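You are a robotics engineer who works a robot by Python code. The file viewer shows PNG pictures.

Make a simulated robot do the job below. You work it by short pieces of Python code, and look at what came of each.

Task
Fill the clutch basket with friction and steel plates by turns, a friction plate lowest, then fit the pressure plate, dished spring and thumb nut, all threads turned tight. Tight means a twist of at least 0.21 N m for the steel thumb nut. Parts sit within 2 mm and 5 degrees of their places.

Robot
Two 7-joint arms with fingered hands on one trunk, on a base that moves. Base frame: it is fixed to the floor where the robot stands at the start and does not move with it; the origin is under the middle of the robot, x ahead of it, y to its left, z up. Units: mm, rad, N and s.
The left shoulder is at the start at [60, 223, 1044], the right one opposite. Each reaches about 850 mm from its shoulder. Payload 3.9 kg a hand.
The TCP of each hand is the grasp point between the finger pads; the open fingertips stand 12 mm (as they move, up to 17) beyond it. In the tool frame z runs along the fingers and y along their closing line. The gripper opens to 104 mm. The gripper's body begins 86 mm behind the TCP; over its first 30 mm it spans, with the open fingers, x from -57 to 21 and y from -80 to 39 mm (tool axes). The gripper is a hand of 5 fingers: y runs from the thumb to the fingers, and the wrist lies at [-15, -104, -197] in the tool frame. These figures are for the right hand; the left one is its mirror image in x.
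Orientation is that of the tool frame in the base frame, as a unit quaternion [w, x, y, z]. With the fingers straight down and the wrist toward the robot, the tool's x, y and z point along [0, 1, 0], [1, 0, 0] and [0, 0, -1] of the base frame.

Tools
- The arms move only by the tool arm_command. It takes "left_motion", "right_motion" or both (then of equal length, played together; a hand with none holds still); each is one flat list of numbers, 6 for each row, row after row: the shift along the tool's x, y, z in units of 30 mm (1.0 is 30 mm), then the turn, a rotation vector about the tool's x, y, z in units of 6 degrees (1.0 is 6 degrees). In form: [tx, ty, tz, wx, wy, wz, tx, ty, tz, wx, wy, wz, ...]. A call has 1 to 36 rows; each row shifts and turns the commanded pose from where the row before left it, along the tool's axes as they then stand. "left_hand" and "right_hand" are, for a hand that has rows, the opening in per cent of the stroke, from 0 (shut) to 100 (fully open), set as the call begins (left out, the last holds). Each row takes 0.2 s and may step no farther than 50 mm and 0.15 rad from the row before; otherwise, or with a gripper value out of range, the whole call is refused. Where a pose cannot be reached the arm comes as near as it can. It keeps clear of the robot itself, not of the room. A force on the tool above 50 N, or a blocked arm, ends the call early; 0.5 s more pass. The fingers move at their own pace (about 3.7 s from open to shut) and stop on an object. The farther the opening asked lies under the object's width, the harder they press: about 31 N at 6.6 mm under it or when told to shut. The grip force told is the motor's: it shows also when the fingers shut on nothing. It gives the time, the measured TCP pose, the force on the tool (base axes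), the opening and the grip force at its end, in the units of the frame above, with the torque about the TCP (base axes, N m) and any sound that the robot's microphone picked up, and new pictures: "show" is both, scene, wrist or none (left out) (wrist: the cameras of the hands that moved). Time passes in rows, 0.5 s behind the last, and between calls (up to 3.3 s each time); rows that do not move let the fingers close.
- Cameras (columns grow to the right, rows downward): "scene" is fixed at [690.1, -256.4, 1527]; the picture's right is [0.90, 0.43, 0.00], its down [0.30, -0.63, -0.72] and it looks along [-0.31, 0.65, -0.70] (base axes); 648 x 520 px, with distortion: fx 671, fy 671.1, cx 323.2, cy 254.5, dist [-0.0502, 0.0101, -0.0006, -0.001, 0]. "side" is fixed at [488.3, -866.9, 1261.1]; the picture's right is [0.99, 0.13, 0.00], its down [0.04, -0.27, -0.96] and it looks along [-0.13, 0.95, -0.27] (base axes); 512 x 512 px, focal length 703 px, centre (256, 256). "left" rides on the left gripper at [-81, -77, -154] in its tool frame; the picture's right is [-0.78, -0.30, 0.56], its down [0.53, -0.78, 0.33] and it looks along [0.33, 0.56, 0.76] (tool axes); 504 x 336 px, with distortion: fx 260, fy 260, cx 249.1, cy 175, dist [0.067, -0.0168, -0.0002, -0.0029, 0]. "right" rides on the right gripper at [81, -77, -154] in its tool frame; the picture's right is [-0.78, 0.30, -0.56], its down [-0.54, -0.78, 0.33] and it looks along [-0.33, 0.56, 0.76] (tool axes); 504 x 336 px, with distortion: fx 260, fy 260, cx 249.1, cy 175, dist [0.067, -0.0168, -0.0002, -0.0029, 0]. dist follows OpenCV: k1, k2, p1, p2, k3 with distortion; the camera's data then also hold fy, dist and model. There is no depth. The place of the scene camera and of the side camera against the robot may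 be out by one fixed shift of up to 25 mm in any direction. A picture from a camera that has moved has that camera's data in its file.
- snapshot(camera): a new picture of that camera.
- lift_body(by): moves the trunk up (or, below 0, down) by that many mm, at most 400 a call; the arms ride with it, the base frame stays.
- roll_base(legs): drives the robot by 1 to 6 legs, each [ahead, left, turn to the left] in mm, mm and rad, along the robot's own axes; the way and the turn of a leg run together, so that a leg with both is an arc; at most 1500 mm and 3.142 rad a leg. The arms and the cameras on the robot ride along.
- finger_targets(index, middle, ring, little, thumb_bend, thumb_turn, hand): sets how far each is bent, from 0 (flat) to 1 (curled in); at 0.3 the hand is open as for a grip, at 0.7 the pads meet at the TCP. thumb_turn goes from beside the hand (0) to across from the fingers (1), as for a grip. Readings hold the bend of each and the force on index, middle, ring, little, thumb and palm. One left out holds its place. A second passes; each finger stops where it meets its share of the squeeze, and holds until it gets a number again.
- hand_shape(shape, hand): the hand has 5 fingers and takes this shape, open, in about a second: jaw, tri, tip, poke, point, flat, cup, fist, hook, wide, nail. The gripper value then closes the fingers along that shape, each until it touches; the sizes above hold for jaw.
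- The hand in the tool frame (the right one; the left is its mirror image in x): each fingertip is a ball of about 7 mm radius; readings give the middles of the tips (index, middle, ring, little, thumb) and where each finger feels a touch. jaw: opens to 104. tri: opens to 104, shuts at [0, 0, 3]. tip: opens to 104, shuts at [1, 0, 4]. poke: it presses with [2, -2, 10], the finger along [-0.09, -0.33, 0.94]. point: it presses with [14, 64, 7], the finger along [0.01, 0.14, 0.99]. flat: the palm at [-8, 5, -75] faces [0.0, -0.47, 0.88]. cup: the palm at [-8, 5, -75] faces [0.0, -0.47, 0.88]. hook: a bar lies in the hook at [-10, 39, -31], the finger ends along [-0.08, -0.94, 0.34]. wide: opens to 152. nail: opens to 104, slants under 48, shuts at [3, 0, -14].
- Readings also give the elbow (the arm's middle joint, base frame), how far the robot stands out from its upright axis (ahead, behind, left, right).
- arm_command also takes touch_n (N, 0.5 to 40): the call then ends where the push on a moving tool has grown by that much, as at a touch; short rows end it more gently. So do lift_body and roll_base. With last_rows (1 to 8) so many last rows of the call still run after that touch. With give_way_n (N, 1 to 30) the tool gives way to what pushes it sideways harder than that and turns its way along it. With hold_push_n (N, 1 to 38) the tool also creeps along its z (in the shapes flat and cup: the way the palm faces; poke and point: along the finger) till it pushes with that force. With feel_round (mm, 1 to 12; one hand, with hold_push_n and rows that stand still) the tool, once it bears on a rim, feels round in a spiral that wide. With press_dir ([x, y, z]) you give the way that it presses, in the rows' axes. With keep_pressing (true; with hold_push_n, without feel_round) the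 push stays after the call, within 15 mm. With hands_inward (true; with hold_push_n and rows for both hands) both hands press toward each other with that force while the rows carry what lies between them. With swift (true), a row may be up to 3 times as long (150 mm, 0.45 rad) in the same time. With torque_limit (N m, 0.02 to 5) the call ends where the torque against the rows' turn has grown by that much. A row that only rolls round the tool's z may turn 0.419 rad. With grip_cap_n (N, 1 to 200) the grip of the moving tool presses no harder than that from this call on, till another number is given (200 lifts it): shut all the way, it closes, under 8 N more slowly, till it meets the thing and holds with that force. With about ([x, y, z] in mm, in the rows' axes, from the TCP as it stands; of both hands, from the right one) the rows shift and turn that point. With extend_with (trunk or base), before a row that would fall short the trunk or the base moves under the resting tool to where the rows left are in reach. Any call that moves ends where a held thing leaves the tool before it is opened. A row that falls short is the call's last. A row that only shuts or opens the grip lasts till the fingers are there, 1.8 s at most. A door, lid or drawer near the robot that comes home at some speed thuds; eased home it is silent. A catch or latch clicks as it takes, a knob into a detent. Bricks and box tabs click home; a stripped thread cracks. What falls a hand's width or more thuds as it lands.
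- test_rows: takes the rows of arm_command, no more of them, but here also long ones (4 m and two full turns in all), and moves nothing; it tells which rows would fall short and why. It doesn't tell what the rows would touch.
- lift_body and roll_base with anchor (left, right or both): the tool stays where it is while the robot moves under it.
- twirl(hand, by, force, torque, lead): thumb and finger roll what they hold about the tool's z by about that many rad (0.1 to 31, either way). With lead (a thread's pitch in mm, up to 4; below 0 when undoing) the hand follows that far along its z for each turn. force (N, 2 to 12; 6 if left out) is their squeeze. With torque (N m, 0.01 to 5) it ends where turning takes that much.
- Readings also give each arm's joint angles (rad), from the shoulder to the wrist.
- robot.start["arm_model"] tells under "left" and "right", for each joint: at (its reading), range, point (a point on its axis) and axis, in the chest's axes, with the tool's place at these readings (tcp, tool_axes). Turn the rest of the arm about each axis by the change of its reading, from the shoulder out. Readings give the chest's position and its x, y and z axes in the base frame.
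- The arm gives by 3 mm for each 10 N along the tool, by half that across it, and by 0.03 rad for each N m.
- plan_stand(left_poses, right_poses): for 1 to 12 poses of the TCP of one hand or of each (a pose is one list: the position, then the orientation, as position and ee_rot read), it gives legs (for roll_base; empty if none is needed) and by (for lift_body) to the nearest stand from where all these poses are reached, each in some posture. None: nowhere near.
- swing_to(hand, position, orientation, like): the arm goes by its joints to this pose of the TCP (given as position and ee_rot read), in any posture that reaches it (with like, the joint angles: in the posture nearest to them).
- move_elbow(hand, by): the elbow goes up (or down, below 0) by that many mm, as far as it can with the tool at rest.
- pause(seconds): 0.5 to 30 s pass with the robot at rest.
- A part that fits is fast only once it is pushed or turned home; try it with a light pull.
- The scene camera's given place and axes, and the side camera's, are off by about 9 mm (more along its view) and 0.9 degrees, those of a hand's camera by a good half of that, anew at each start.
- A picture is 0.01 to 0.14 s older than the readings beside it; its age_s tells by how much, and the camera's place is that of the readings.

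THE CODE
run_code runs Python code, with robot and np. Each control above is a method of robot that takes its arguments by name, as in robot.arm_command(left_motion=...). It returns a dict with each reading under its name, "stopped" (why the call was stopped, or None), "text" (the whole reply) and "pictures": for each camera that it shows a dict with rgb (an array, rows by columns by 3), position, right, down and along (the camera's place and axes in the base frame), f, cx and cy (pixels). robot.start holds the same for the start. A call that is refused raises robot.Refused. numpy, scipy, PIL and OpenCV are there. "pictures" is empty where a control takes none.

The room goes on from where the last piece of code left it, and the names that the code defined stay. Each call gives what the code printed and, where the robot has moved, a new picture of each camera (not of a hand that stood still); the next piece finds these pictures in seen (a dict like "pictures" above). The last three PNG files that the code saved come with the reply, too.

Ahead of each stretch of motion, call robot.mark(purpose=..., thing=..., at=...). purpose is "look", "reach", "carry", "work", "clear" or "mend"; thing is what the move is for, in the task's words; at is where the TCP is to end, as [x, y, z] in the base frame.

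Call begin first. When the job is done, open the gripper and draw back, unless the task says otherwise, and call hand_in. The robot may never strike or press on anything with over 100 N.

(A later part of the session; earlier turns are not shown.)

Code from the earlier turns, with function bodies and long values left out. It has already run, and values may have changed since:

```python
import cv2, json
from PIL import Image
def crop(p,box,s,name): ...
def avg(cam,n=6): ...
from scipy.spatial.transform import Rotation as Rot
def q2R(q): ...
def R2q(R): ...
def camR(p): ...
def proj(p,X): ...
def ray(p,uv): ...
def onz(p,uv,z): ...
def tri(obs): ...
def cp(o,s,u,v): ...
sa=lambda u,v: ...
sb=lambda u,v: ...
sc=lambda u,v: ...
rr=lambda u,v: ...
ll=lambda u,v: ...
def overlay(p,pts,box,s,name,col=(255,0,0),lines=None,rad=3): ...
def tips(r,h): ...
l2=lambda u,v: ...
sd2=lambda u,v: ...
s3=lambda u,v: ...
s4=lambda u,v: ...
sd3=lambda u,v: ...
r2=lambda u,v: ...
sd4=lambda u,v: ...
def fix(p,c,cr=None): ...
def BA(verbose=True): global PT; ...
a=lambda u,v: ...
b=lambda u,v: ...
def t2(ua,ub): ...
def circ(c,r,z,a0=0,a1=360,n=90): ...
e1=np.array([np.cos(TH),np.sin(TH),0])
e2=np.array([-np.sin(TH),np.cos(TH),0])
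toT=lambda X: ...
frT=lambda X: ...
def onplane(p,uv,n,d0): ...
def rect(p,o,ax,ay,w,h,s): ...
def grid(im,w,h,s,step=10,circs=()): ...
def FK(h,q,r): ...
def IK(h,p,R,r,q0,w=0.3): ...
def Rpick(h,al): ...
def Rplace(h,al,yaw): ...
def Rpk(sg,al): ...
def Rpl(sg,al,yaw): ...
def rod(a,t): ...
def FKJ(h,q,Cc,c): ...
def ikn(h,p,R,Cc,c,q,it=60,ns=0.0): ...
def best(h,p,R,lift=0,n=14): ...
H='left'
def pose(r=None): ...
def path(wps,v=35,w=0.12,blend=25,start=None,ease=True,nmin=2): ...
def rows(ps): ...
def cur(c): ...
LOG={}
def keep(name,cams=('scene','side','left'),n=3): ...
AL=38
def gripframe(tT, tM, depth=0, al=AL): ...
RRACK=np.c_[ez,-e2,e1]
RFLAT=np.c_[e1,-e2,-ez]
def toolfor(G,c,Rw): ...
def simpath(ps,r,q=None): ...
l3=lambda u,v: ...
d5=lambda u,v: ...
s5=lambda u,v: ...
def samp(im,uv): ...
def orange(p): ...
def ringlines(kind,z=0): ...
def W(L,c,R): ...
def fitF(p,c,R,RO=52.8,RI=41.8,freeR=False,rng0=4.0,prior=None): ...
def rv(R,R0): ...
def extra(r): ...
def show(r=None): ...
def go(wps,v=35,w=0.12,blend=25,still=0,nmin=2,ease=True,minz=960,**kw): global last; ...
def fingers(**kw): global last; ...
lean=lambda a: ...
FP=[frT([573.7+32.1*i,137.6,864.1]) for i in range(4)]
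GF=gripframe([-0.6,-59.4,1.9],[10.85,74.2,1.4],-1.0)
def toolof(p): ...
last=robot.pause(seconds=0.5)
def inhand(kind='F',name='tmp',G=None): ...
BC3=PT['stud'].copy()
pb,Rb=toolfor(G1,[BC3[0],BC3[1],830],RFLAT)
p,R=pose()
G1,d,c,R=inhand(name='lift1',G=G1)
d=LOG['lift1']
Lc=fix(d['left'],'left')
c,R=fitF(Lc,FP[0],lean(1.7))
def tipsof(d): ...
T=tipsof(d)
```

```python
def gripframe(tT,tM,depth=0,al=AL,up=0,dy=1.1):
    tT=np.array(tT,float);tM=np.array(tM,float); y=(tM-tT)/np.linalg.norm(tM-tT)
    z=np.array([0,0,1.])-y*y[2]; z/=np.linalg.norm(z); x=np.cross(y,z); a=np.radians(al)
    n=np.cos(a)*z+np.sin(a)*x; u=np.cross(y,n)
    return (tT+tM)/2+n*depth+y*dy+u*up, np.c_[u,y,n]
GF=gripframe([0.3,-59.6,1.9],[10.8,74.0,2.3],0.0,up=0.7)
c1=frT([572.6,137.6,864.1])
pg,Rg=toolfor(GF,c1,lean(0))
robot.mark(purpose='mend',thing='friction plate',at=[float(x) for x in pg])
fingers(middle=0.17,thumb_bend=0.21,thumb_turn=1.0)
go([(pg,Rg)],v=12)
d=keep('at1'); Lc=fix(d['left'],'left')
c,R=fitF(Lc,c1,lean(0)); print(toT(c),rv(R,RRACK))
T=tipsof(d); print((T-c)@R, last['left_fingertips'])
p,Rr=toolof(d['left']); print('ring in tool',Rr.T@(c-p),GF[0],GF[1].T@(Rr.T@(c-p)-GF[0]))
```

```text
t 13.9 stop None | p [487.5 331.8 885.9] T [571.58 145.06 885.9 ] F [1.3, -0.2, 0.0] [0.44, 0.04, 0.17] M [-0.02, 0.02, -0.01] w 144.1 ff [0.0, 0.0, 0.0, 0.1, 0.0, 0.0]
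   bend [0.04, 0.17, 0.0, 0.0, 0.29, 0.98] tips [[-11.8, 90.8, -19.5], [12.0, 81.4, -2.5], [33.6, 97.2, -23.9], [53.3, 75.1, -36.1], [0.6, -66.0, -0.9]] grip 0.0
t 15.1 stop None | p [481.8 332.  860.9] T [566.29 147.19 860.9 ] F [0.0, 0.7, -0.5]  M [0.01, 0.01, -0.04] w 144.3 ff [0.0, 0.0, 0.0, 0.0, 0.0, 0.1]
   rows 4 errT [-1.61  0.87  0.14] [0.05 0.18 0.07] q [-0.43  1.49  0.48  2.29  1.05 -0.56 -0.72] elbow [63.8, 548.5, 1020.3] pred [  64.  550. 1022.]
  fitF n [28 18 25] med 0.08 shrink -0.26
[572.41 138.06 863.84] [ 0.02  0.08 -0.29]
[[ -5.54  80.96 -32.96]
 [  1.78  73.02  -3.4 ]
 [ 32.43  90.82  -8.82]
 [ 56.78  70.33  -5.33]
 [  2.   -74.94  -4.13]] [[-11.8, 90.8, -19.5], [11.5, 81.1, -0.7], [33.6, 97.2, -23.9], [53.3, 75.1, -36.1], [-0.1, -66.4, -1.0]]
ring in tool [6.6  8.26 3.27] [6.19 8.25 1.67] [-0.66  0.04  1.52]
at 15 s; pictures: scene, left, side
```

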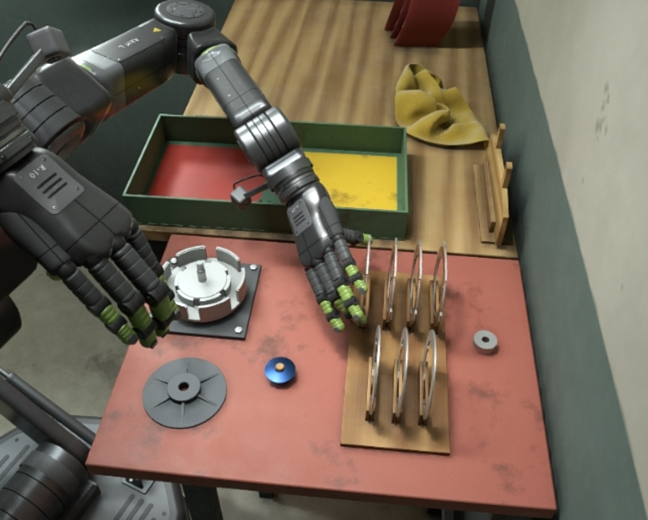

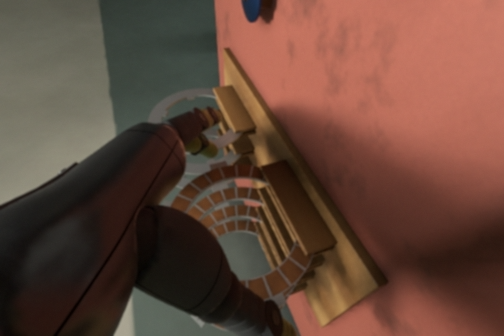

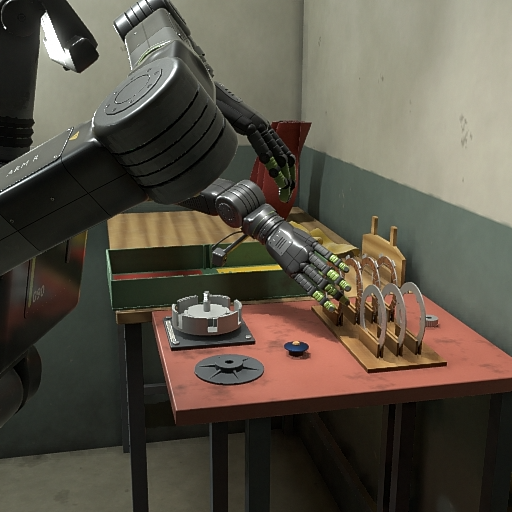

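```python
fingers(middle=0.26,thumb_bend=0.305,thumb_turn=1.0)
G1,d,c,R=inhand(name='grip1')
def touchP(G,r=None):
    r=r or last; t=r.get(H+'_touch')
    if t is None: print('no touch'); return
    for i,x in enumerate(t):
        if x is not None and not isinstance(x,str): print('   touch',i,G[1].T@(np.array(x,float)-G[0]),'tip',G[1].T@(np.array(r[H+'_fingertips'][i])-G[0]))
print(last.get('left_touch')); touchP(G1)
last=robot.pause(seconds=0.5); show(); touchP(G1); print(last['left_fingertips'])
```

```text
t 16.4 stop None | p [481.1 331.1 862.2] T [565.33 146.59 862.2 ] F [-1.1, -1.6, 1.6] [-0.2, -0.55, 0.32] M [-0.03, -0.05, 0.12] w 138.4 ff [0.0, 4.6, 0.0, 0.1, 2.8, 0.0]
   >> left_touch: [-, [11.1, 59.8, 2.7], -, -, [-1.9, -58.1, 5.0]]
   bend [0.04, 0.27, 0.0, 0.0, 0.32, 1.0] tips [[-11.8, 90.8, -19.5], [11.7, 65.1, 3.3], [33.6, 97.2, -23.9], [53.3, 75.1, -36.1], [-5.8, -61.4, 1.2]] grip 3.7
  fitF n [11  0  2] med 0.05 shrink -0.05
  ring world T [562.03 143.92 865.8 ] in tool [ 0.26  2.44 -5.44] [-5.94  8.76 -0.74]
[None, [11.1, 59.8, 2.7], None, None, [-1.9, -58.1, 5.0]]
   touch 1 [-2.67 56.68 15.92] tip [-3.08 61.93 17.  ]
   touch 4 [ -4.69 -61.22   2.93] tip [ -4.35 -64.27  -2.65]
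t 16.9 stop None | p [480.9 330.8 862.5] T [565.04 146.37 862.5 ] F [-0.5, -2.5, 2.7] [-0.77, -3.08, 2.08] M [-0.02, -0.03, 0.14] w 137.2 ff [0.1, 4.1, 0.1, 0.0, 2.4, 0.1]
   >> left_touch: [-, [11.7, 59.2, 4.0], -, -, [-4.5, -57.9, 6.4]]
   touch 1 [-3.17 55.99 17.22] tip [-2.98 61.2  17.61]
   touch 4 [ -7.5  -61.19   2.  ] tip [ -5.9  -61.59  -2.22]
[[-11.8, 90.8, -19.5], [12.2, 64.4, 3.7], [33.6, 97.2, -23.9], [53.3, 75.1, -36.1], [-6.5, -58.6, 2.4]]
at 17 s; pictures: scene, left, side
```

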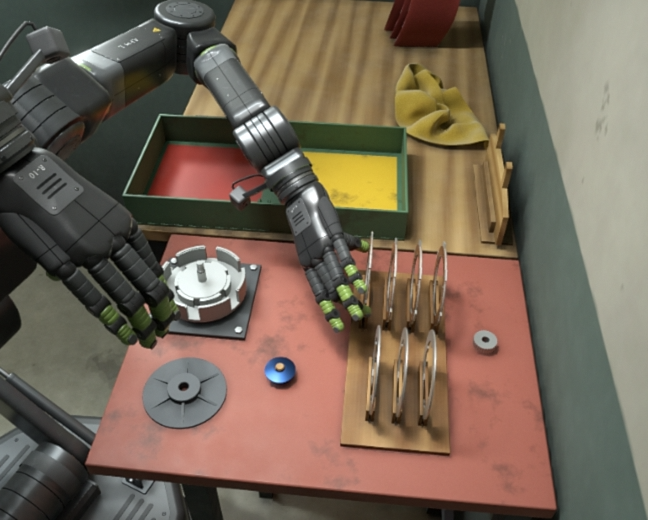

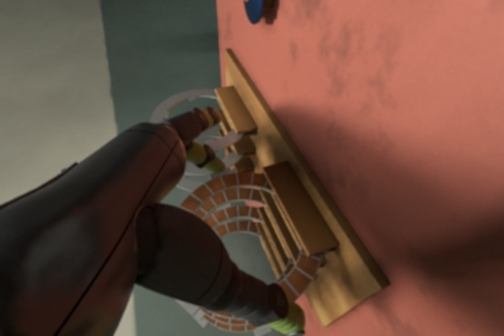

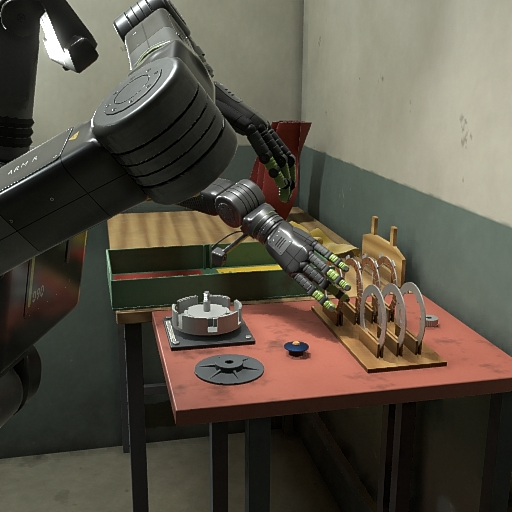

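```python
d=keep('grip1b'); Lc=fix(d['left'],'left')
c,R=fitF(Lc,frT([573.5,145,864]),lean(1.5)); print(toT(c),rv(R,RRACK))
p,Rr=toolof(d['left']); G1=(Rr.T@(c-p),Rr.T@R); print(G1[0]); touchP(G1)
T=tipsof(d)
overlay(Lc,T,(150,100,400,336),5,'b.png',lines=W(ringlines('F',-1.6),c,R))
overlay(fix(d['scene'],'scene'),T,(290,200,460,345),8,'a.png')
```

```text
fitF n [29 16 20] med 0.06 shrink -0.16
[574.34 145.2  865.12] [-2.69  1.82 -0.39]
[7.09 0.52 4.99]
   touch 1 [-2.02 58.83 -0.3 ] tip [-2.   64.06 -0.45]
   touch 4 [ -3.85 -59.35  -3.49] tip [ -3.02 -60.13  -7.87]
at 17 s; pictures: b.png, a.png
```

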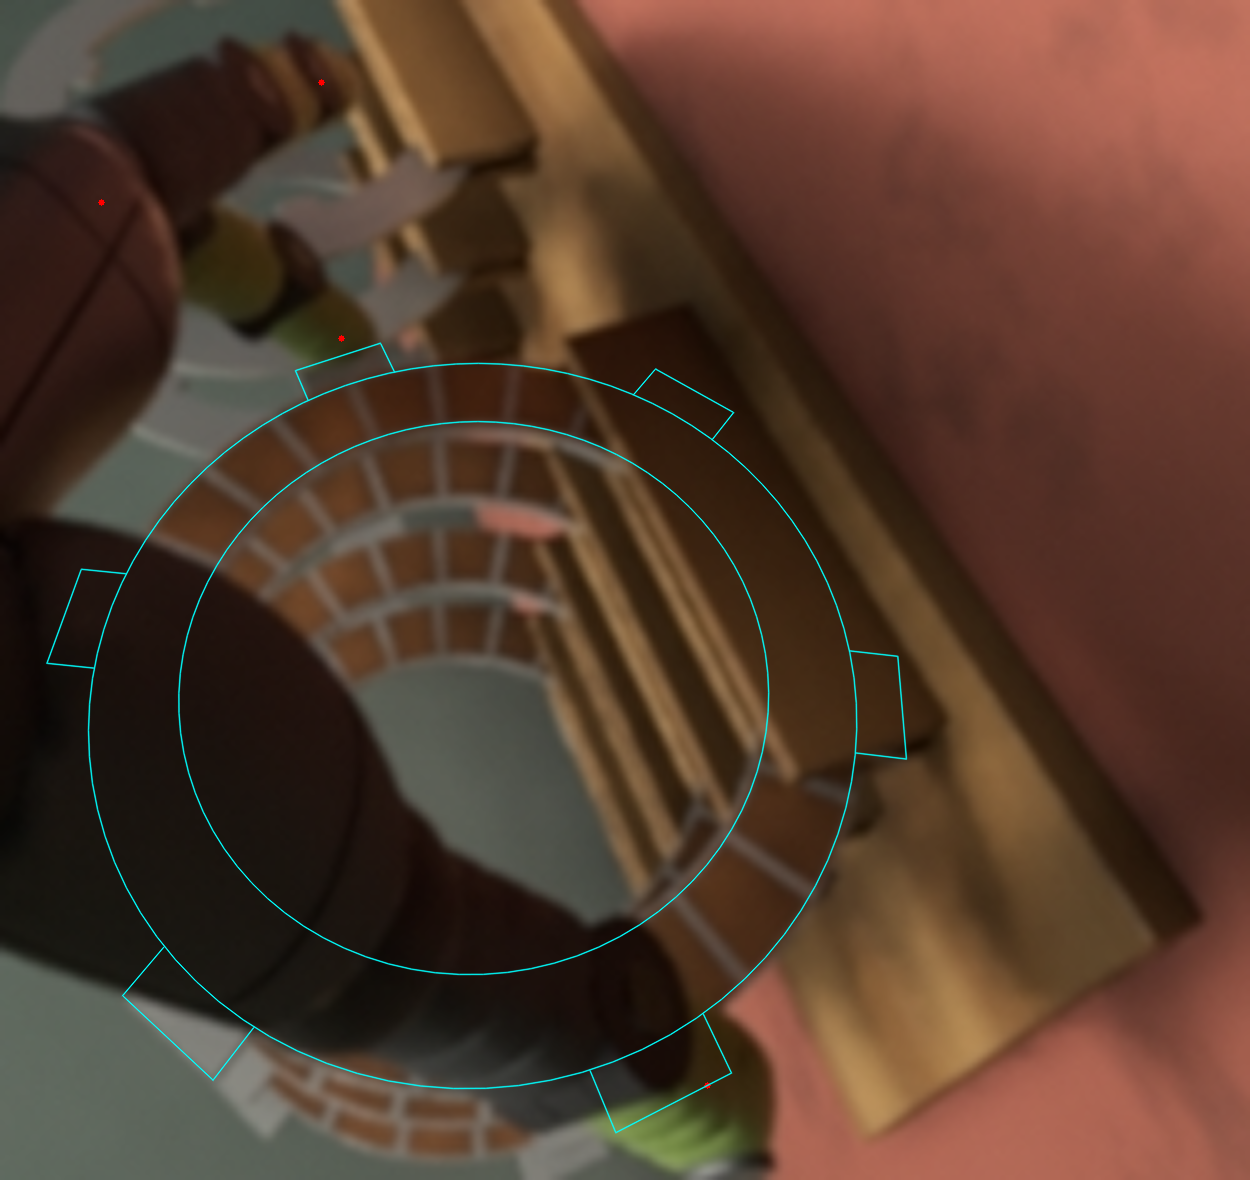

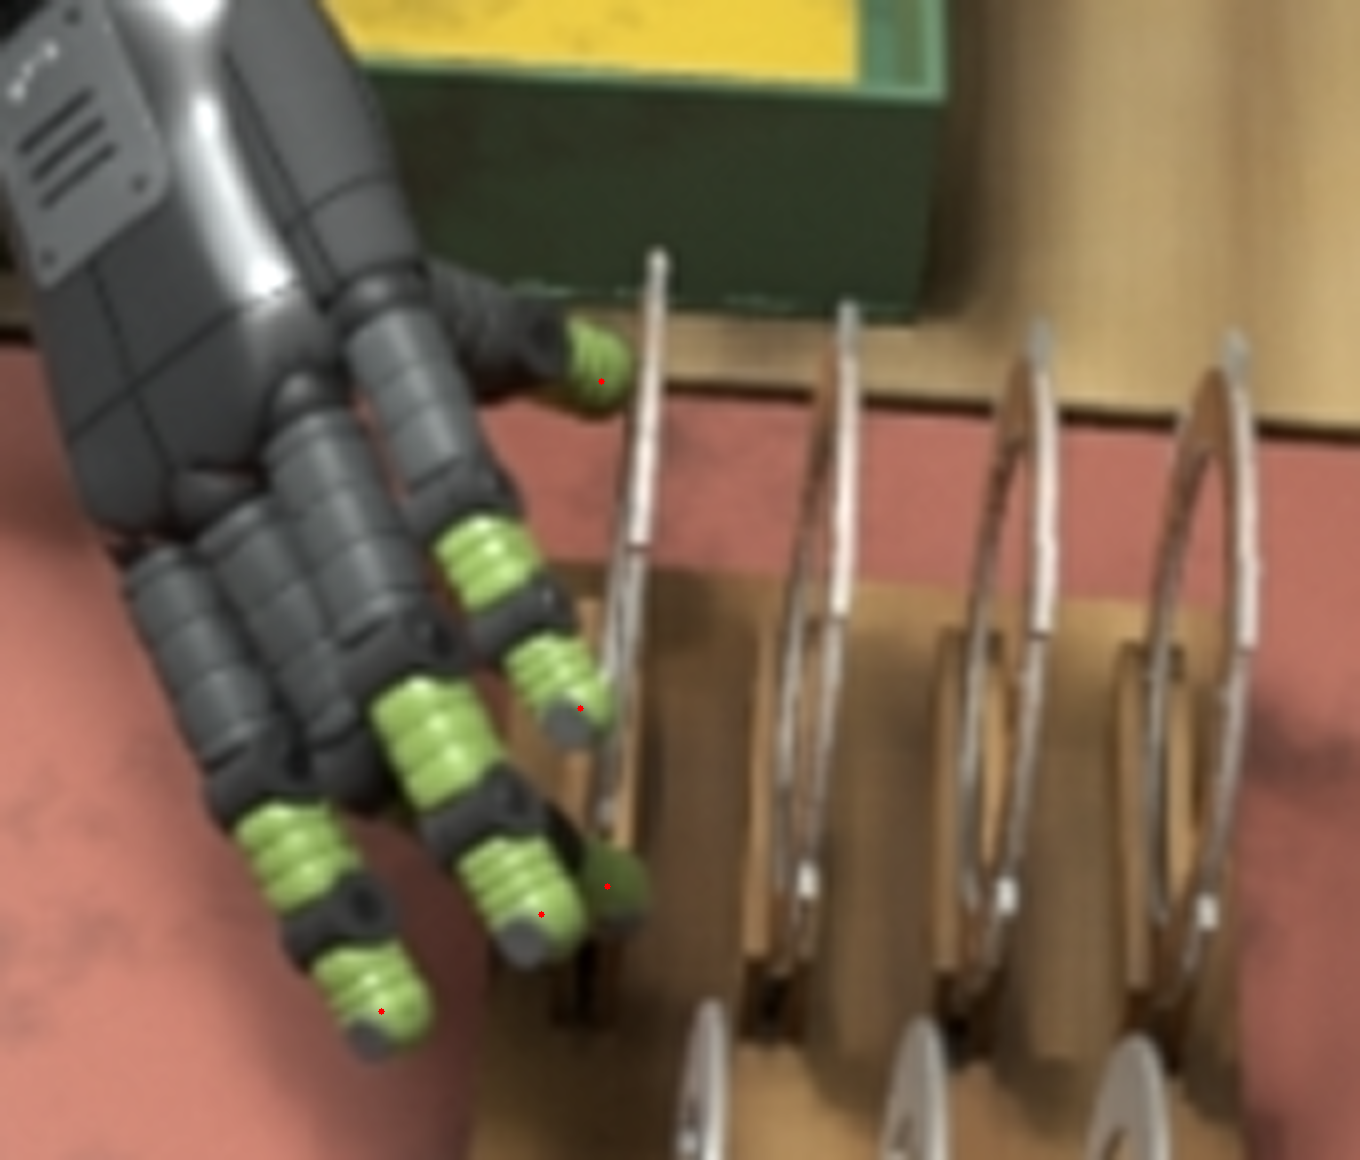

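```python
robot.mark(purpose='mend',thing='friction plate',at=[float(x) for x in pose()[0]])
fingers(middle=0.12,thumb_bend=0.28)
d=keep('rel1'); Lc=fix(d['left'],'left')
c,R=fitF(Lc,frT([573.8,143,864]),lean(1.5)); print(toT(c),rv(R,RRACK))
T=tipsof(d); print((T-c)@R)
overlay(Lc,T,(150,100,400,336),5,'b.png',lines=W(ringlines('F',-1.6),c,R))
```

```text
t 18.2 stop None | p [483.3 332.5 860.1] T [567.88 147.15 860.1 ] F [-0.5, -0.2, -0.4] [-0.28, -0.72, 0.38] M [0.02, 0.01, 0.04] w 140.1 ff [0.1, 0.1, 0.0, 0.1, 0.4, 0.0]
   >> left_touch: [-, -, -, -, [2.1, -55.2, 2.1]]
   bend [0.04, 0.13, 0.0, 0.0, 0.28, 0.99] tips [[-11.8, 90.8, -19.5], [11.3, 87.6, -5.1], [33.6, 97.2, -23.9], [53.3, 75.1, -36.1], [-1.0, -61.4, 1.4]] grip 0.4
  fitF n [29 16 24] med 0.1 shrink -0.24
[573.81 142.87 864.52] [ 0.62  1.99 -0.02]
[[ -5.99  84.09 -34.53]
 [  4.33  82.61  -9.18]
 [ 32.89  93.61 -11.73]
 [ 57.11  72.85  -9.  ]
 [ -1.65 -66.84  -4.2 ]]
at 18 s; pictures: scene, side, b.png
```

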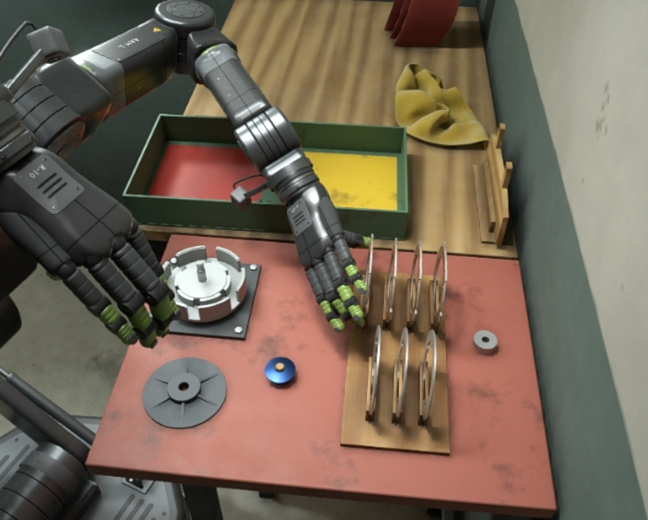

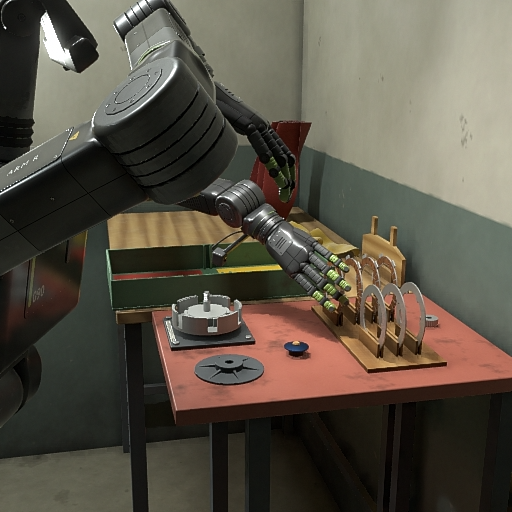

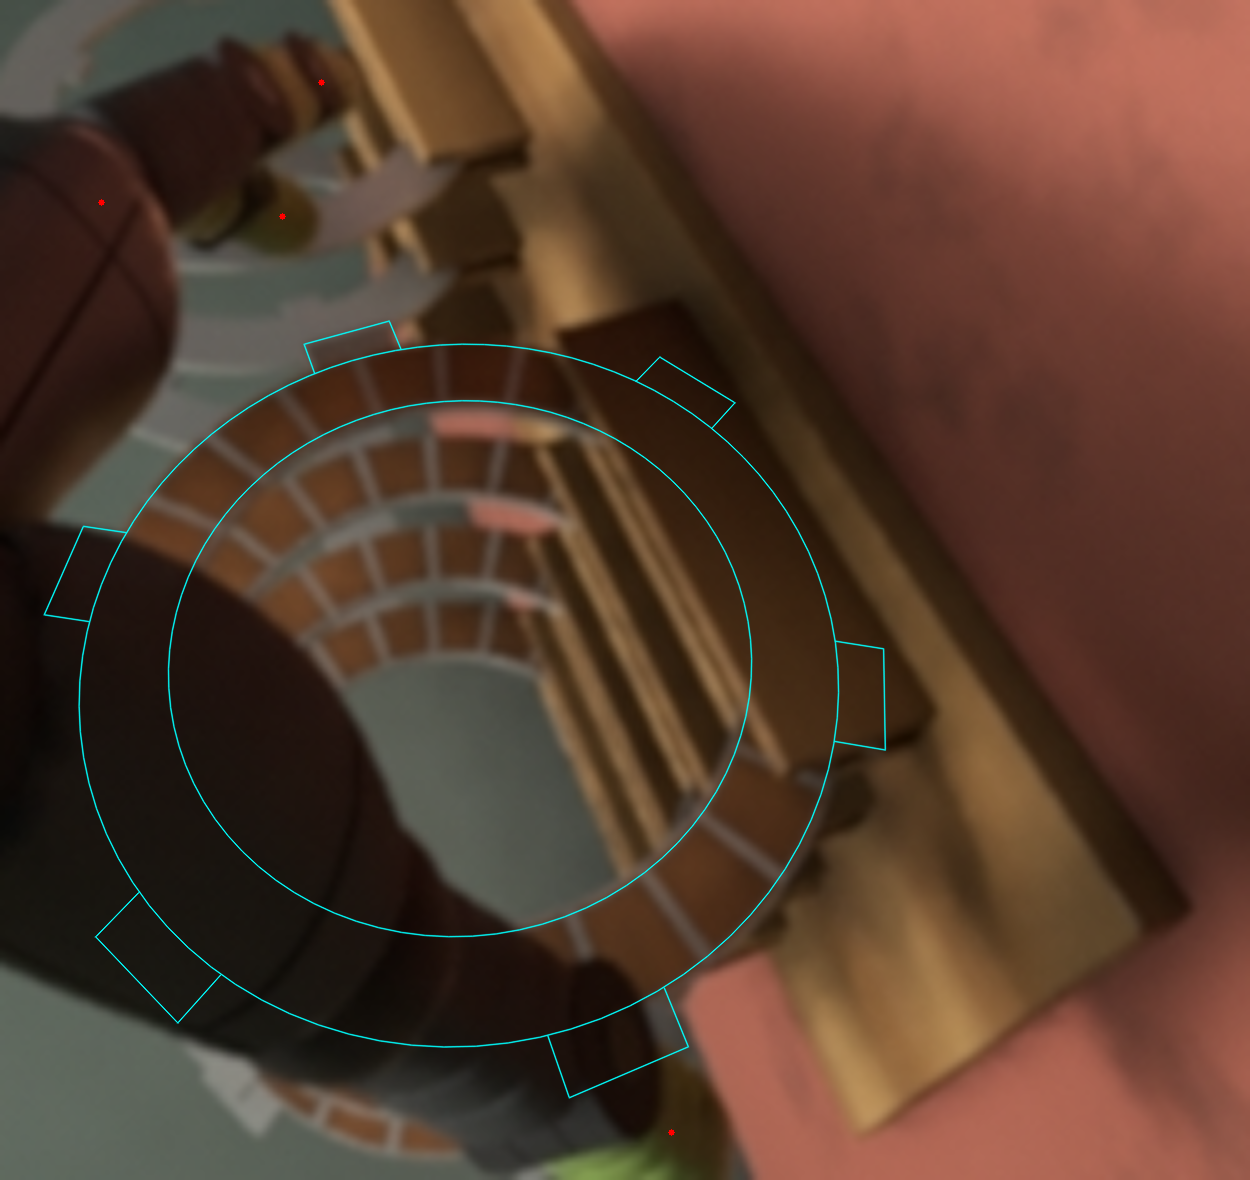

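```python
EST=toolof(LOG['rel1']['left']); EST=((EST[0]+pose()[0])/2,pose()[1])
def blendp(A,B,g):
    return A[0]+g*(B[0]-A[0]), Rot.from_rotvec(g*Rot.from_matrix(B[1]@A[1].T).as_rotvec()).as_matrix()@A[1]
def go(wps,v=35,w=0.12,blend=25,still=0,nmin=2,ease=True,minz=960,**kw):
    global last,EST
    ps=path(wps,v,w,blend,start=EST,nmin=nmin,ease=ease); o=simpath(ps,last)
    mz=min(x[3][2] for x in o); me=max(x[1] for x in o)
    assert mz>minz and me<1.5,('elbow/reach',mz,me)
    rw=rows(ps)+[0.]*6*still
    last=robot.arm_command(**{H+'_motion':rw},**kw); show()
    p,R=pose(); print('   rows',len(rw)//6,'errT',toT(p-wps[-1][0]),rv(R,wps[-1][1]),'q',np.array(last[H+'_joint angles']),'elbow',last[H+'_elbow'],'pred',o[-1][3].round())
    EST=pose() if (last['stopped'] or 'hold_push_n' in kw or 'give_way_n' in kw) else blendp(ps[-1],pose(),0.4)
    return last
AL=22
GF=gripframe([1.5,-53.5,2.5],[11,78.8,0.3],-2.5,al=AL,up=0.5,dy=0.8)
c1=frT([573.8,142.9,864.1])
pg,Rg=toolfor(GF,c1,lean(1.8))
robot.mark(purpose='mend',thing='friction plate',at=[float(x) for x in pg])
mid=blendp(EST,(pg,Rg),0.4)
go([(mid[0]-3*e1+4*e2,mid[1]),(pg,Rg)],v=12,w=0.08,grip_cap_n=12)
def look_rack(c0,G,ln=1.8):
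    d=keep('at'); Lc=fix(d['left'],'left')
    c,R=fitF(Lc,c0,lean(ln)); print('  ring',toT(c),rv(R,RRACK))
    T=tipsof(d); print(((T-c)@R)[[1,4]])
    p,Rr=toolof(d['left']); print('  ring off in grip frame',G[1].T@(Rr.T@(c-p)-G[0]))
    return c,R
c,R=look_rack(c1,GF)
```

```text
t 19.8 stop None | p [484.3 341.2 858.9] T [571.79 154.98 858.9 ] F [-0.7, 0.7, 0.0]  M [-0.03, -0.03, 0.03] w 139.5 ff [0.1, 0.0, 0.1, 0.0, 0.1, 0.0]
   rows 6 errT [-0.86 -1.76 -0.4 ] [-0.31 -0.15  0.05] q [-0.35  1.27  0.34  2.35  0.61 -0.51 -0.69] elbow [30.0, 540.8, 960.1] pred [ 32. 540. 965.]
  fitF n [31 18 25] med 0.08 shrink -0.26
  ring [573.93 142.76 863.49] [-0.04  1.72 -0.1 ]
[[  1.55  76.82  -4.23]
 [ -2.03 -74.77  -0.62]]
  ring off in grip frame [-0.05 -0.39  1.05]
at 20 s; pictures: scene, left, side
```

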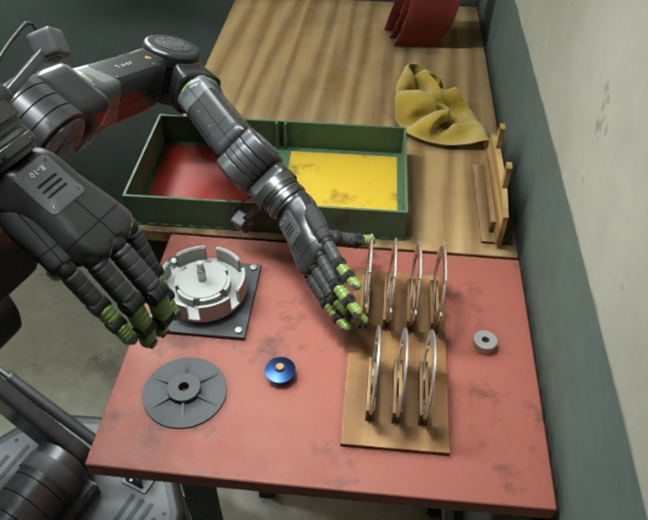

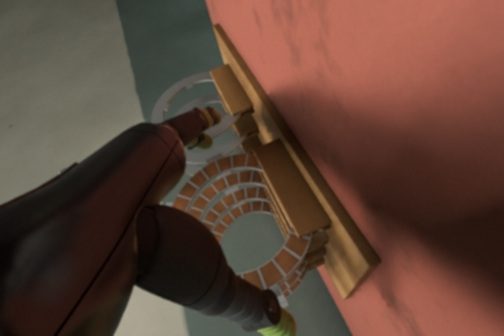

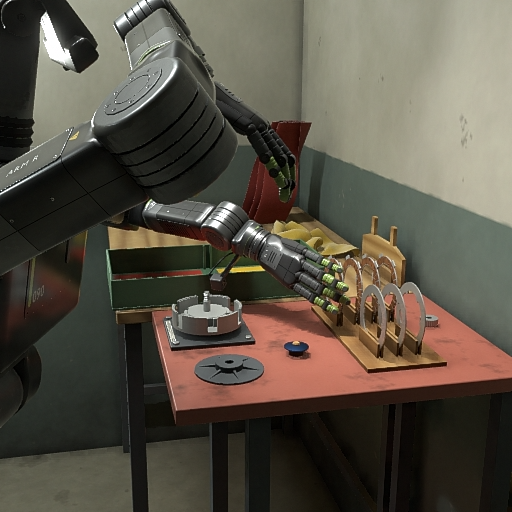

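```python
go([(EST[0]+1.8*e1,EST[1])],nmin=1)
fingers(middle=0.215,thumb_bend=0.375)
G1,d,c,R=inhand(name='grip1'); touchP(G1); print(rv(R,RRACK))
T=tipsof(d)
overlay(fix(d['left'],'left'),T,(150,100,400,336),5,'b.png',lines=W(ringlines('F',-1.6),c,R))
overlay(fix(d['scene'],'scene'),T,(290,200,460,345),8,'a.png')
```

```text
t 20.3 stop None | p [487.1 342.8 859.7] T [574.97 155.53 859.7 ] F [0.6, -0.3, 0.7]  M [-0.01, -0.01, 0.01] w 139.5 ff [0.0, 0.1, 0.1, 0.0, 0.0, 0.0]
   rows 1 errT [ 0.86 -0.51  0.56] [-0.07  0.05  0.09] q [-0.35  1.28  0.33  2.34  0.61 -0.51 -0.68] elbow [33.0, 538.2, 956.5] pred [ 32. 539. 962.]
t 21.6 stop None | p [487.2 342.7 859.8] T [575.03 155.4  859.8 ] F [0.2, -0.1, -0.1] [0.11, 0.36, -0.14] M [-0.02, 0.02, 0.02] w 136.5 ff [0.1, 0.1, 0.0, 0.0, 0.0, 0.0]
   bend [0.04, 0.19, 0.0, 0.0, 0.31, 0.98] tips [[-11.8, 90.8, -19.5], [11.0, 77.4, 1.1], [33.6, 97.2, -23.9], [53.3, 75.1, -36.1], [0.2, -57.7, 2.5]] grip 0.1
  fitF n [30 19 24] med 0.06 shrink -0.22
  ring world T [573.49 143.43 863.76] in tool [ 5.22 12.   -1.35] [-0.11 -0.3   0.09]
no touch
[-0.08  1.75 -0.02]
at 22 s; pictures: scene, left, side, b.png, a.png
```

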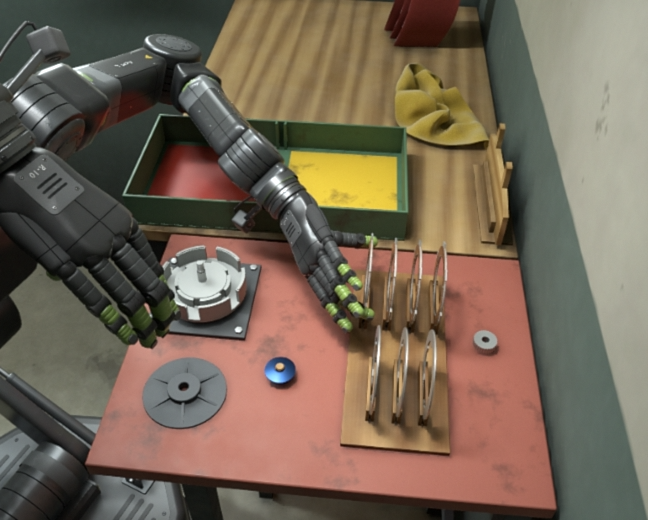

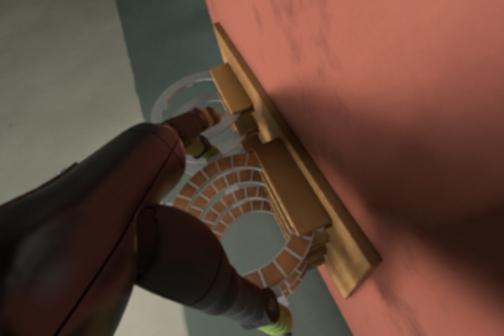

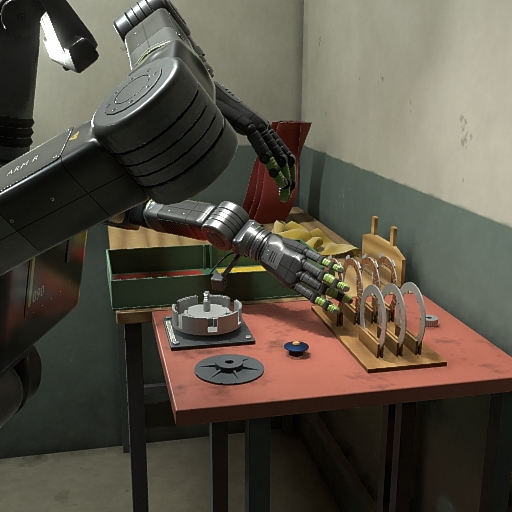

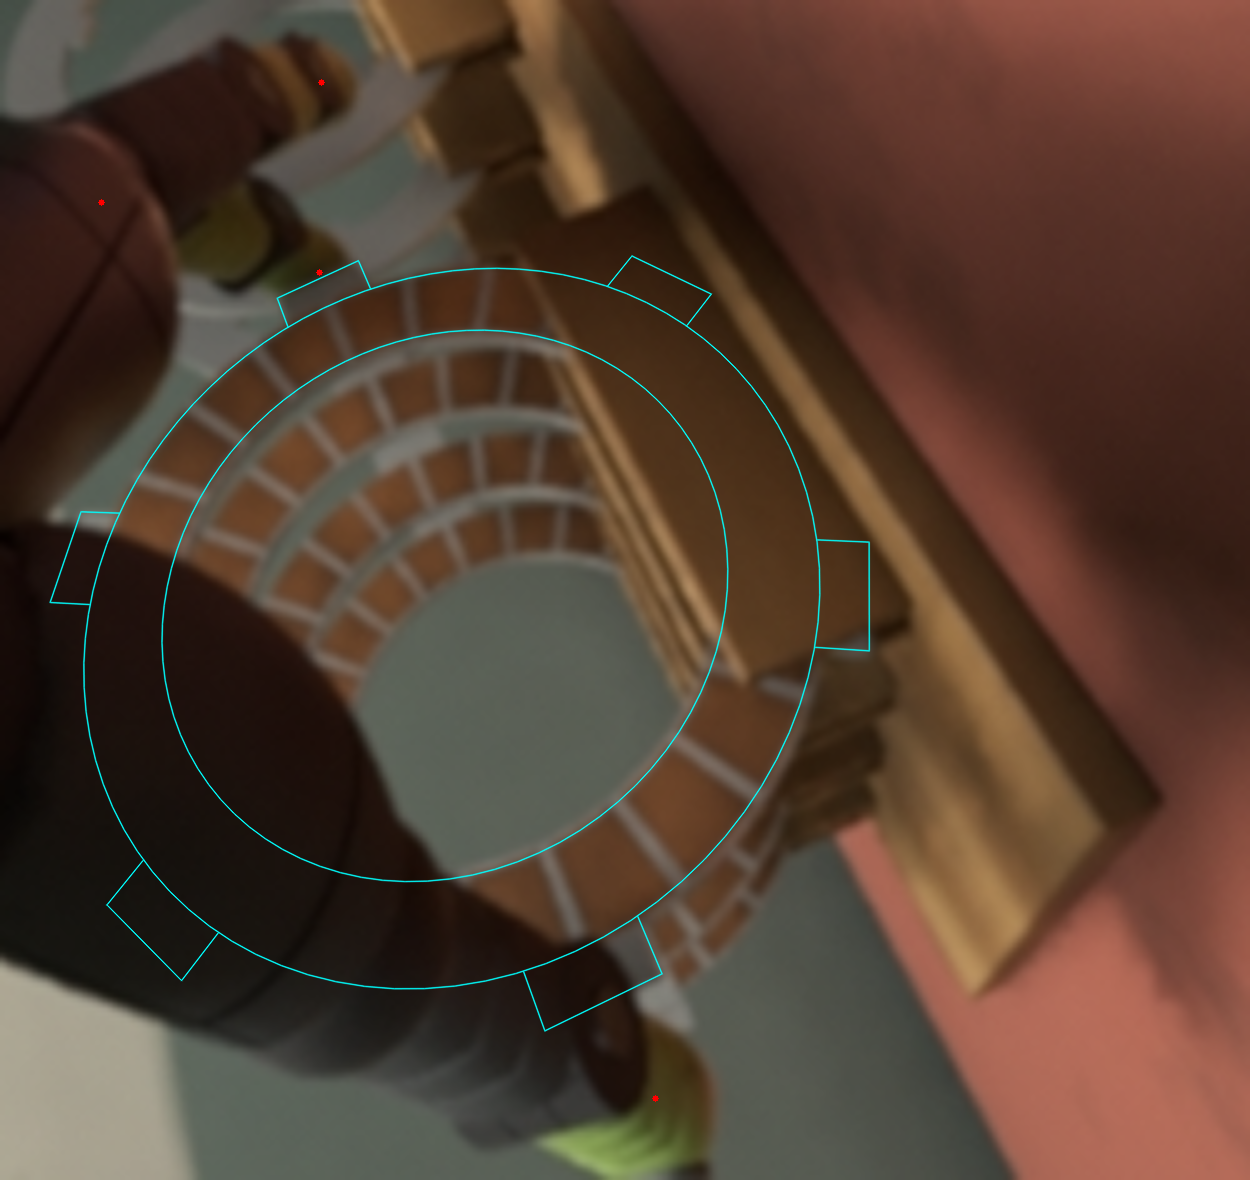

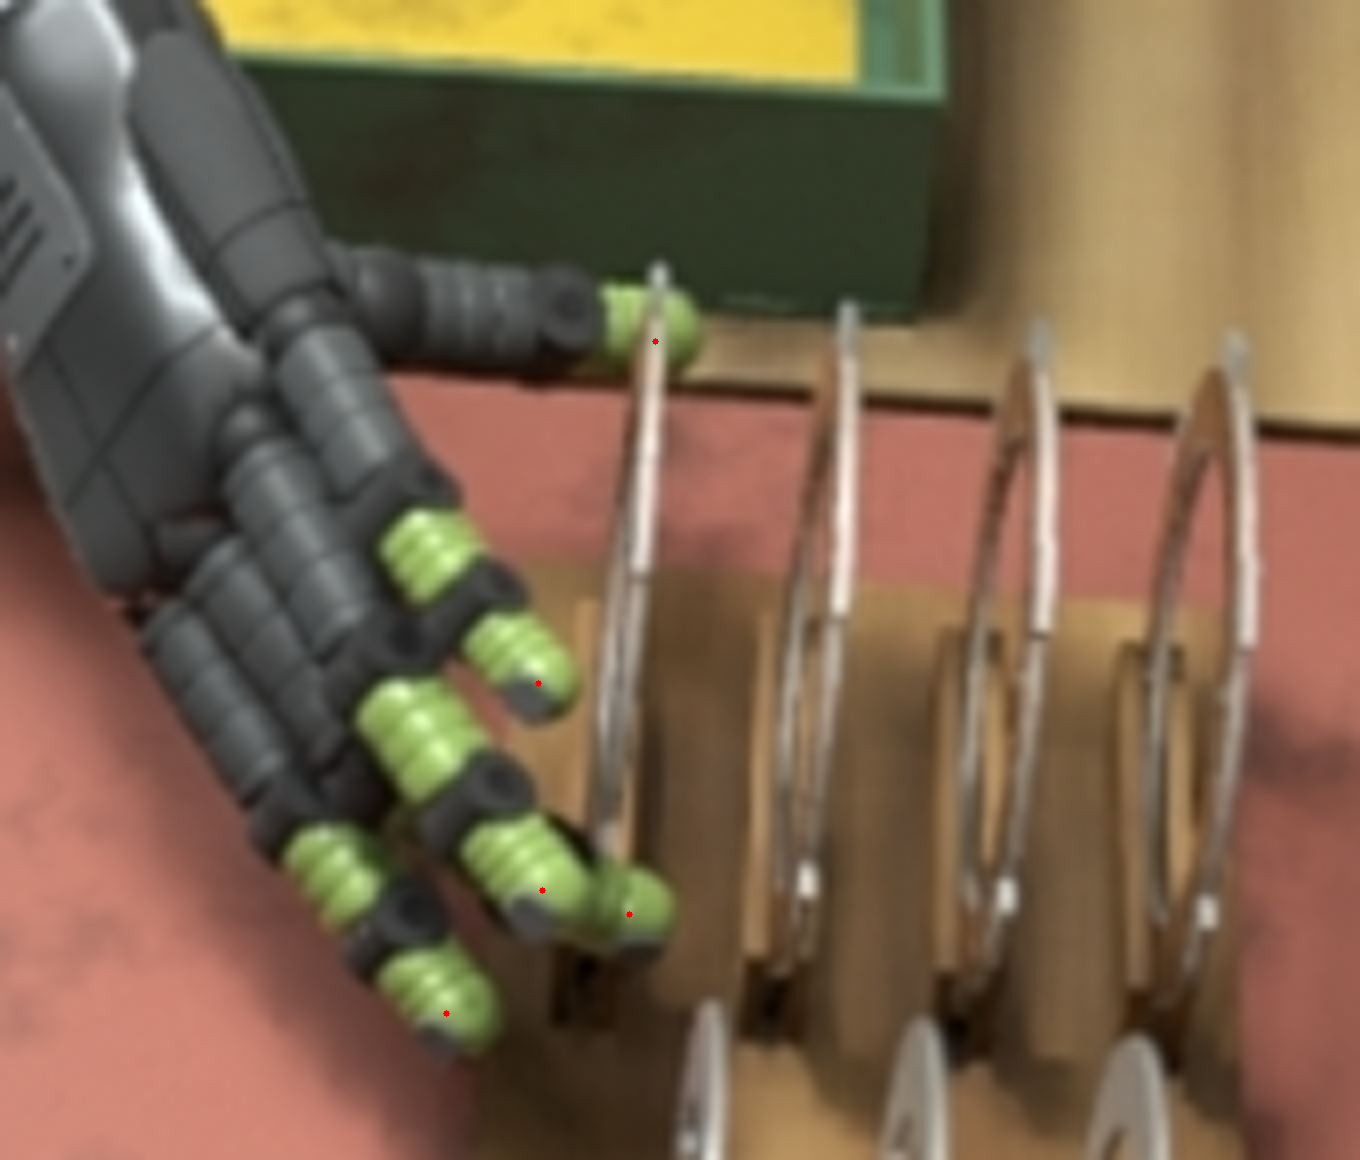

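```python
def rest(t=0.5):
    global last
    last=robot.pause(seconds=t); show(); print('   bend',last[H+'_bend'],'tips',last[H+'_fingertips'])
rest(); touchP(G1)
```

```text
t 22.1 stop None | p [487.2 342.8 859.7] T [575.06 155.49 859.7 ] F [-0.7, 0.2, -0.7] [-0.24, -0.05, 0.27] M [0.01, -0.01, 0.01] w 137.0 ff [0.1, 0.5, 0.1, 0.1, 0.3, 0.0]
   >> left_touch: [-, [9.9, 68.9, -5.1], -, -, -]
   bend [0.04, 0.2, 0.0, 0.0, 0.32, 1.0] tips [[-11.8, 90.8, -19.5], [10.4, 75.6, 0.3], [33.6, 97.2, -23.9], [53.3, 75.1, -36.1], [0.1, -59.2, 2.4]]
   touch 1 [ 1.67 57.14 -2.28] tip [-0.34 63.76  2.86]
at 22 s; pictures: scene, side
```

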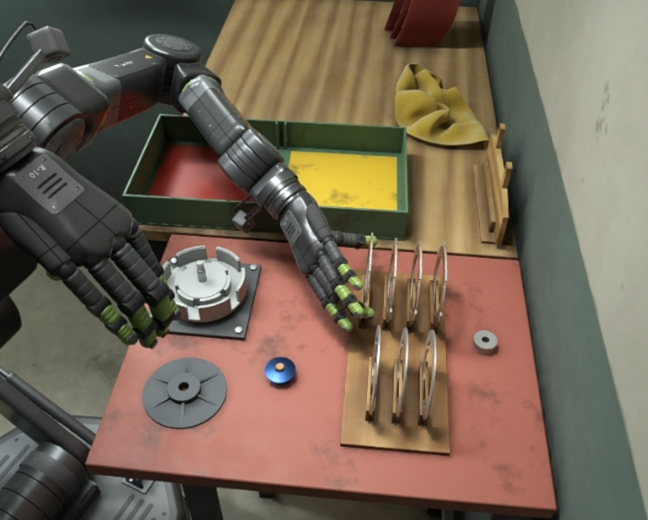

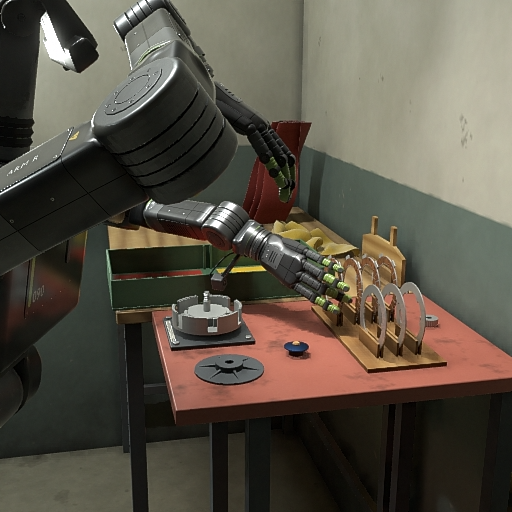

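```python
fingers(middle=0.235,thumb_bend=0.41)
G1,d,c,R=inhand(name='grip1',G=(G1[0]+[0,-2,0],G1[1])); touchP(G1); print(rv(R,RRACK))
T=tipsof(d)
overlay(fix(d['left'],'left'),T,(150,100,400,336),5,'b.png',lines=W(ringlines('F',-1.6),c,R))
```

```text
t 23.6 stop None | p [487.4 343.2 859.7] T [575.39 155.8  859.7 ] F [0.1, 0.1, -0.4] [-0.25, -0.35, 0.08] M [-0.03, 0.0, -0.01] w 141.2 ff [0.0, 0.1, 0.1, 0.0, 0.3, 0.0]
   bend [0.04, 0.22, 0.0, 0.0, 0.26, 1.0] tips [[-11.8, 90.8, -19.5], [9.9, 72.0, 2.4], [33.6, 97.2, -23.9], [53.3, 75.1, -36.1], [4.1, -63.5, 0.6]] grip 0.1
  fitF n [31 20 25] med 0.02 shrink -0.18
  ring world T [573.74 148.55 864.48] in tool [ 5.61  7.28 -1.73] [-0.42 -0.31  2.08]
no touch
[ 1.9   1.77 -0.31]
at 24 s; pictures: scene, left, side, b.png
```

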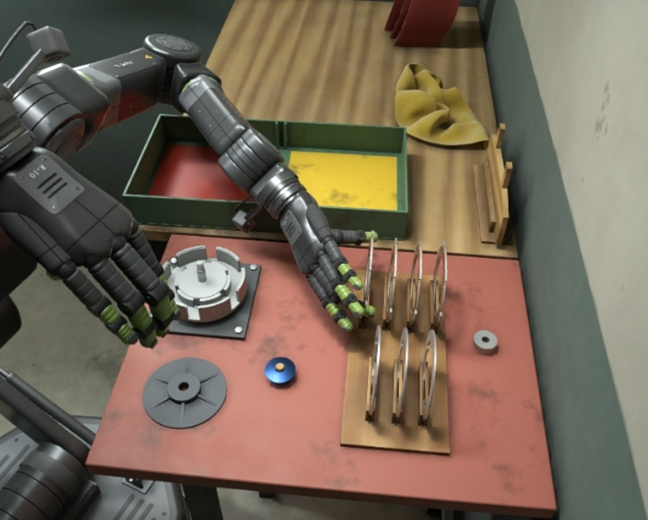

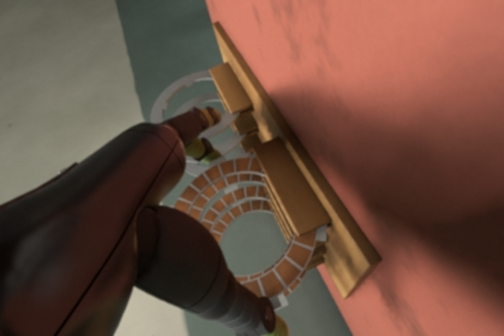

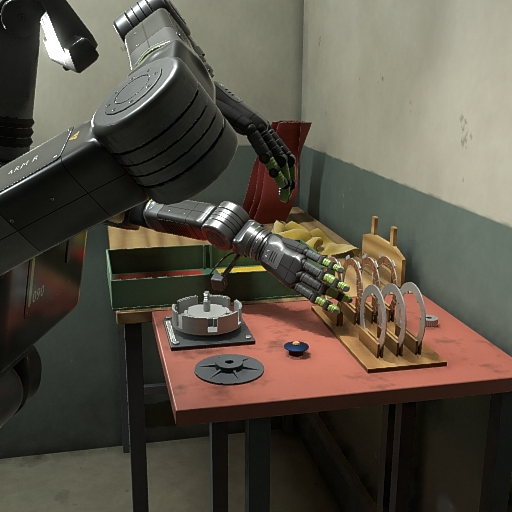

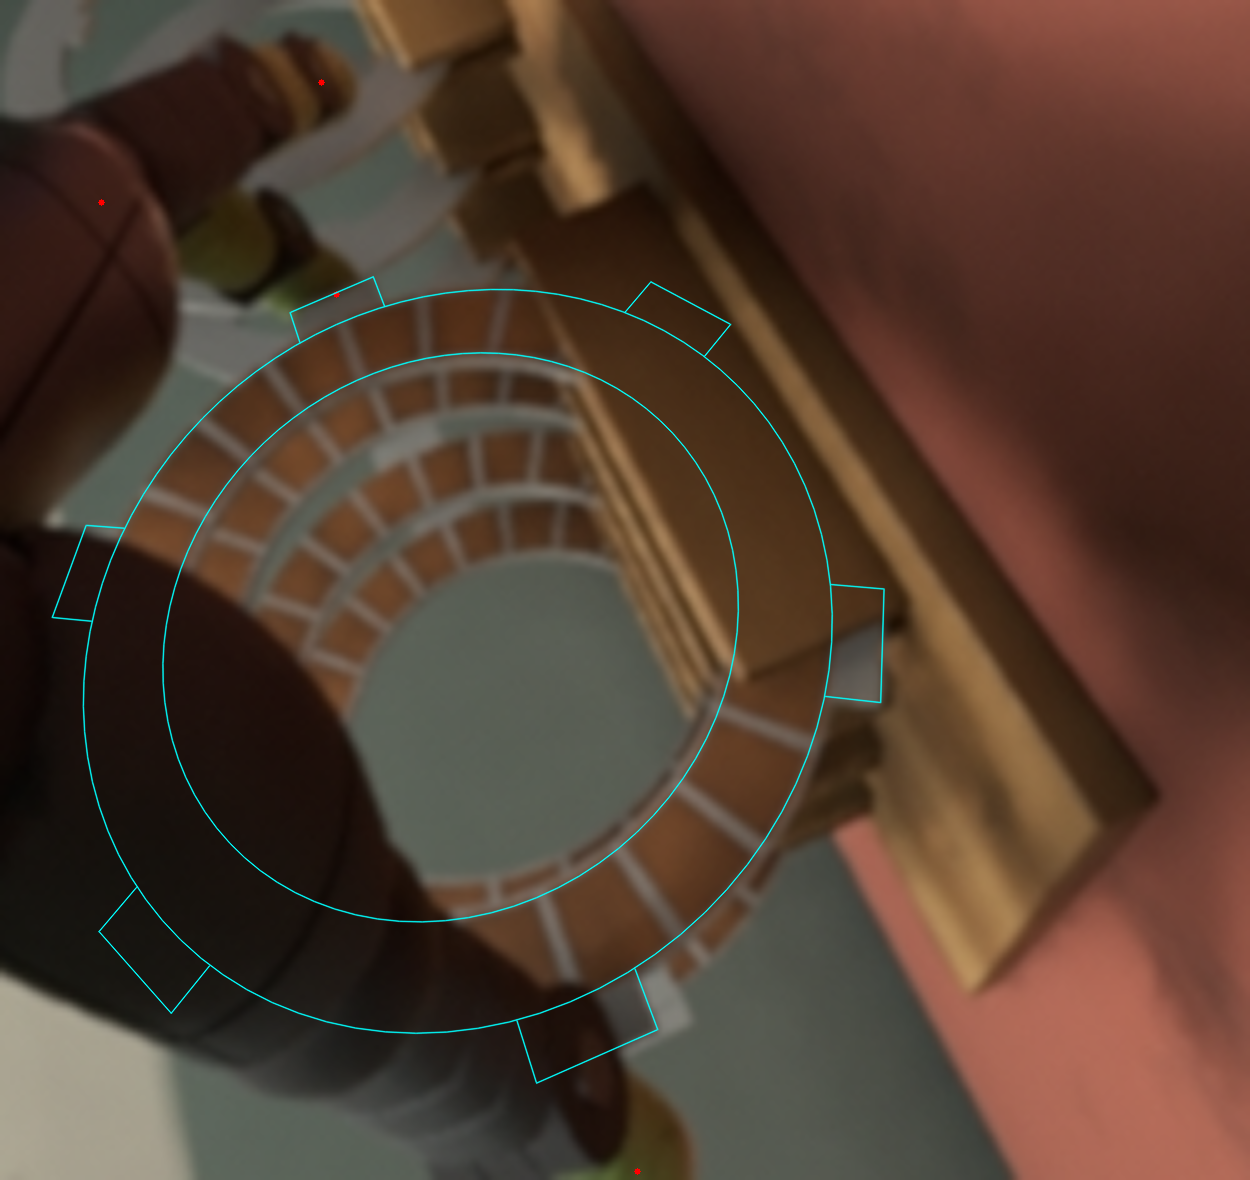

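```python
rest(); touchP(G1)
ims=[]
for k in ['spread','pre1','lift1','at1','grip1b','rel1','at','grip1']:
    im=LOG[k]['left']['rgb'][180:336,120:320].astype(float); im=np.clip((im/255)**0.55*255,0,255).astype(np.uint8)
    im=cv2.resize(im,None,fx=2.2,fy=2.2,interpolation=cv2.INTER_CUBIC); cv2.putText(im,k,(5,20),0,0.7,(255,255,0),2); ims.append(im)
Image.fromarray(np.vstack([np.hstack(ims[:4]),np.hstack(ims[4:])])).save('a.png')
```

```text
t 24.1 stop None | p [487.6 343.2 859.8] T [575.58 155.73 859.8 ] F [-0.3, 0.5, -0.6] [-0.29, 0.29, 0.16] M [0.0, 0.01, 0.04] w 141.8 ff [0.0, 0.3, 0.0, 0.1, 0.6, 0.0]
   >> left_touch: [-, -, -, -, [4.9, -53.0, -5.5]]
   bend [0.04, 0.23, 0.0, 0.0, 0.26, 1.0] tips [[-11.8, 90.8, -19.5], [11.8, 71.9, 2.3], [33.6, 97.2, -23.9], [53.3, 75.1, -36.1], [4.1, -63.5, 0.6]]
   touch 4 [  2.93 -60.23  -3.52] tip [  0.31 -70.81   1.89]
at 24 s; pictures: scene, side, a.png
```

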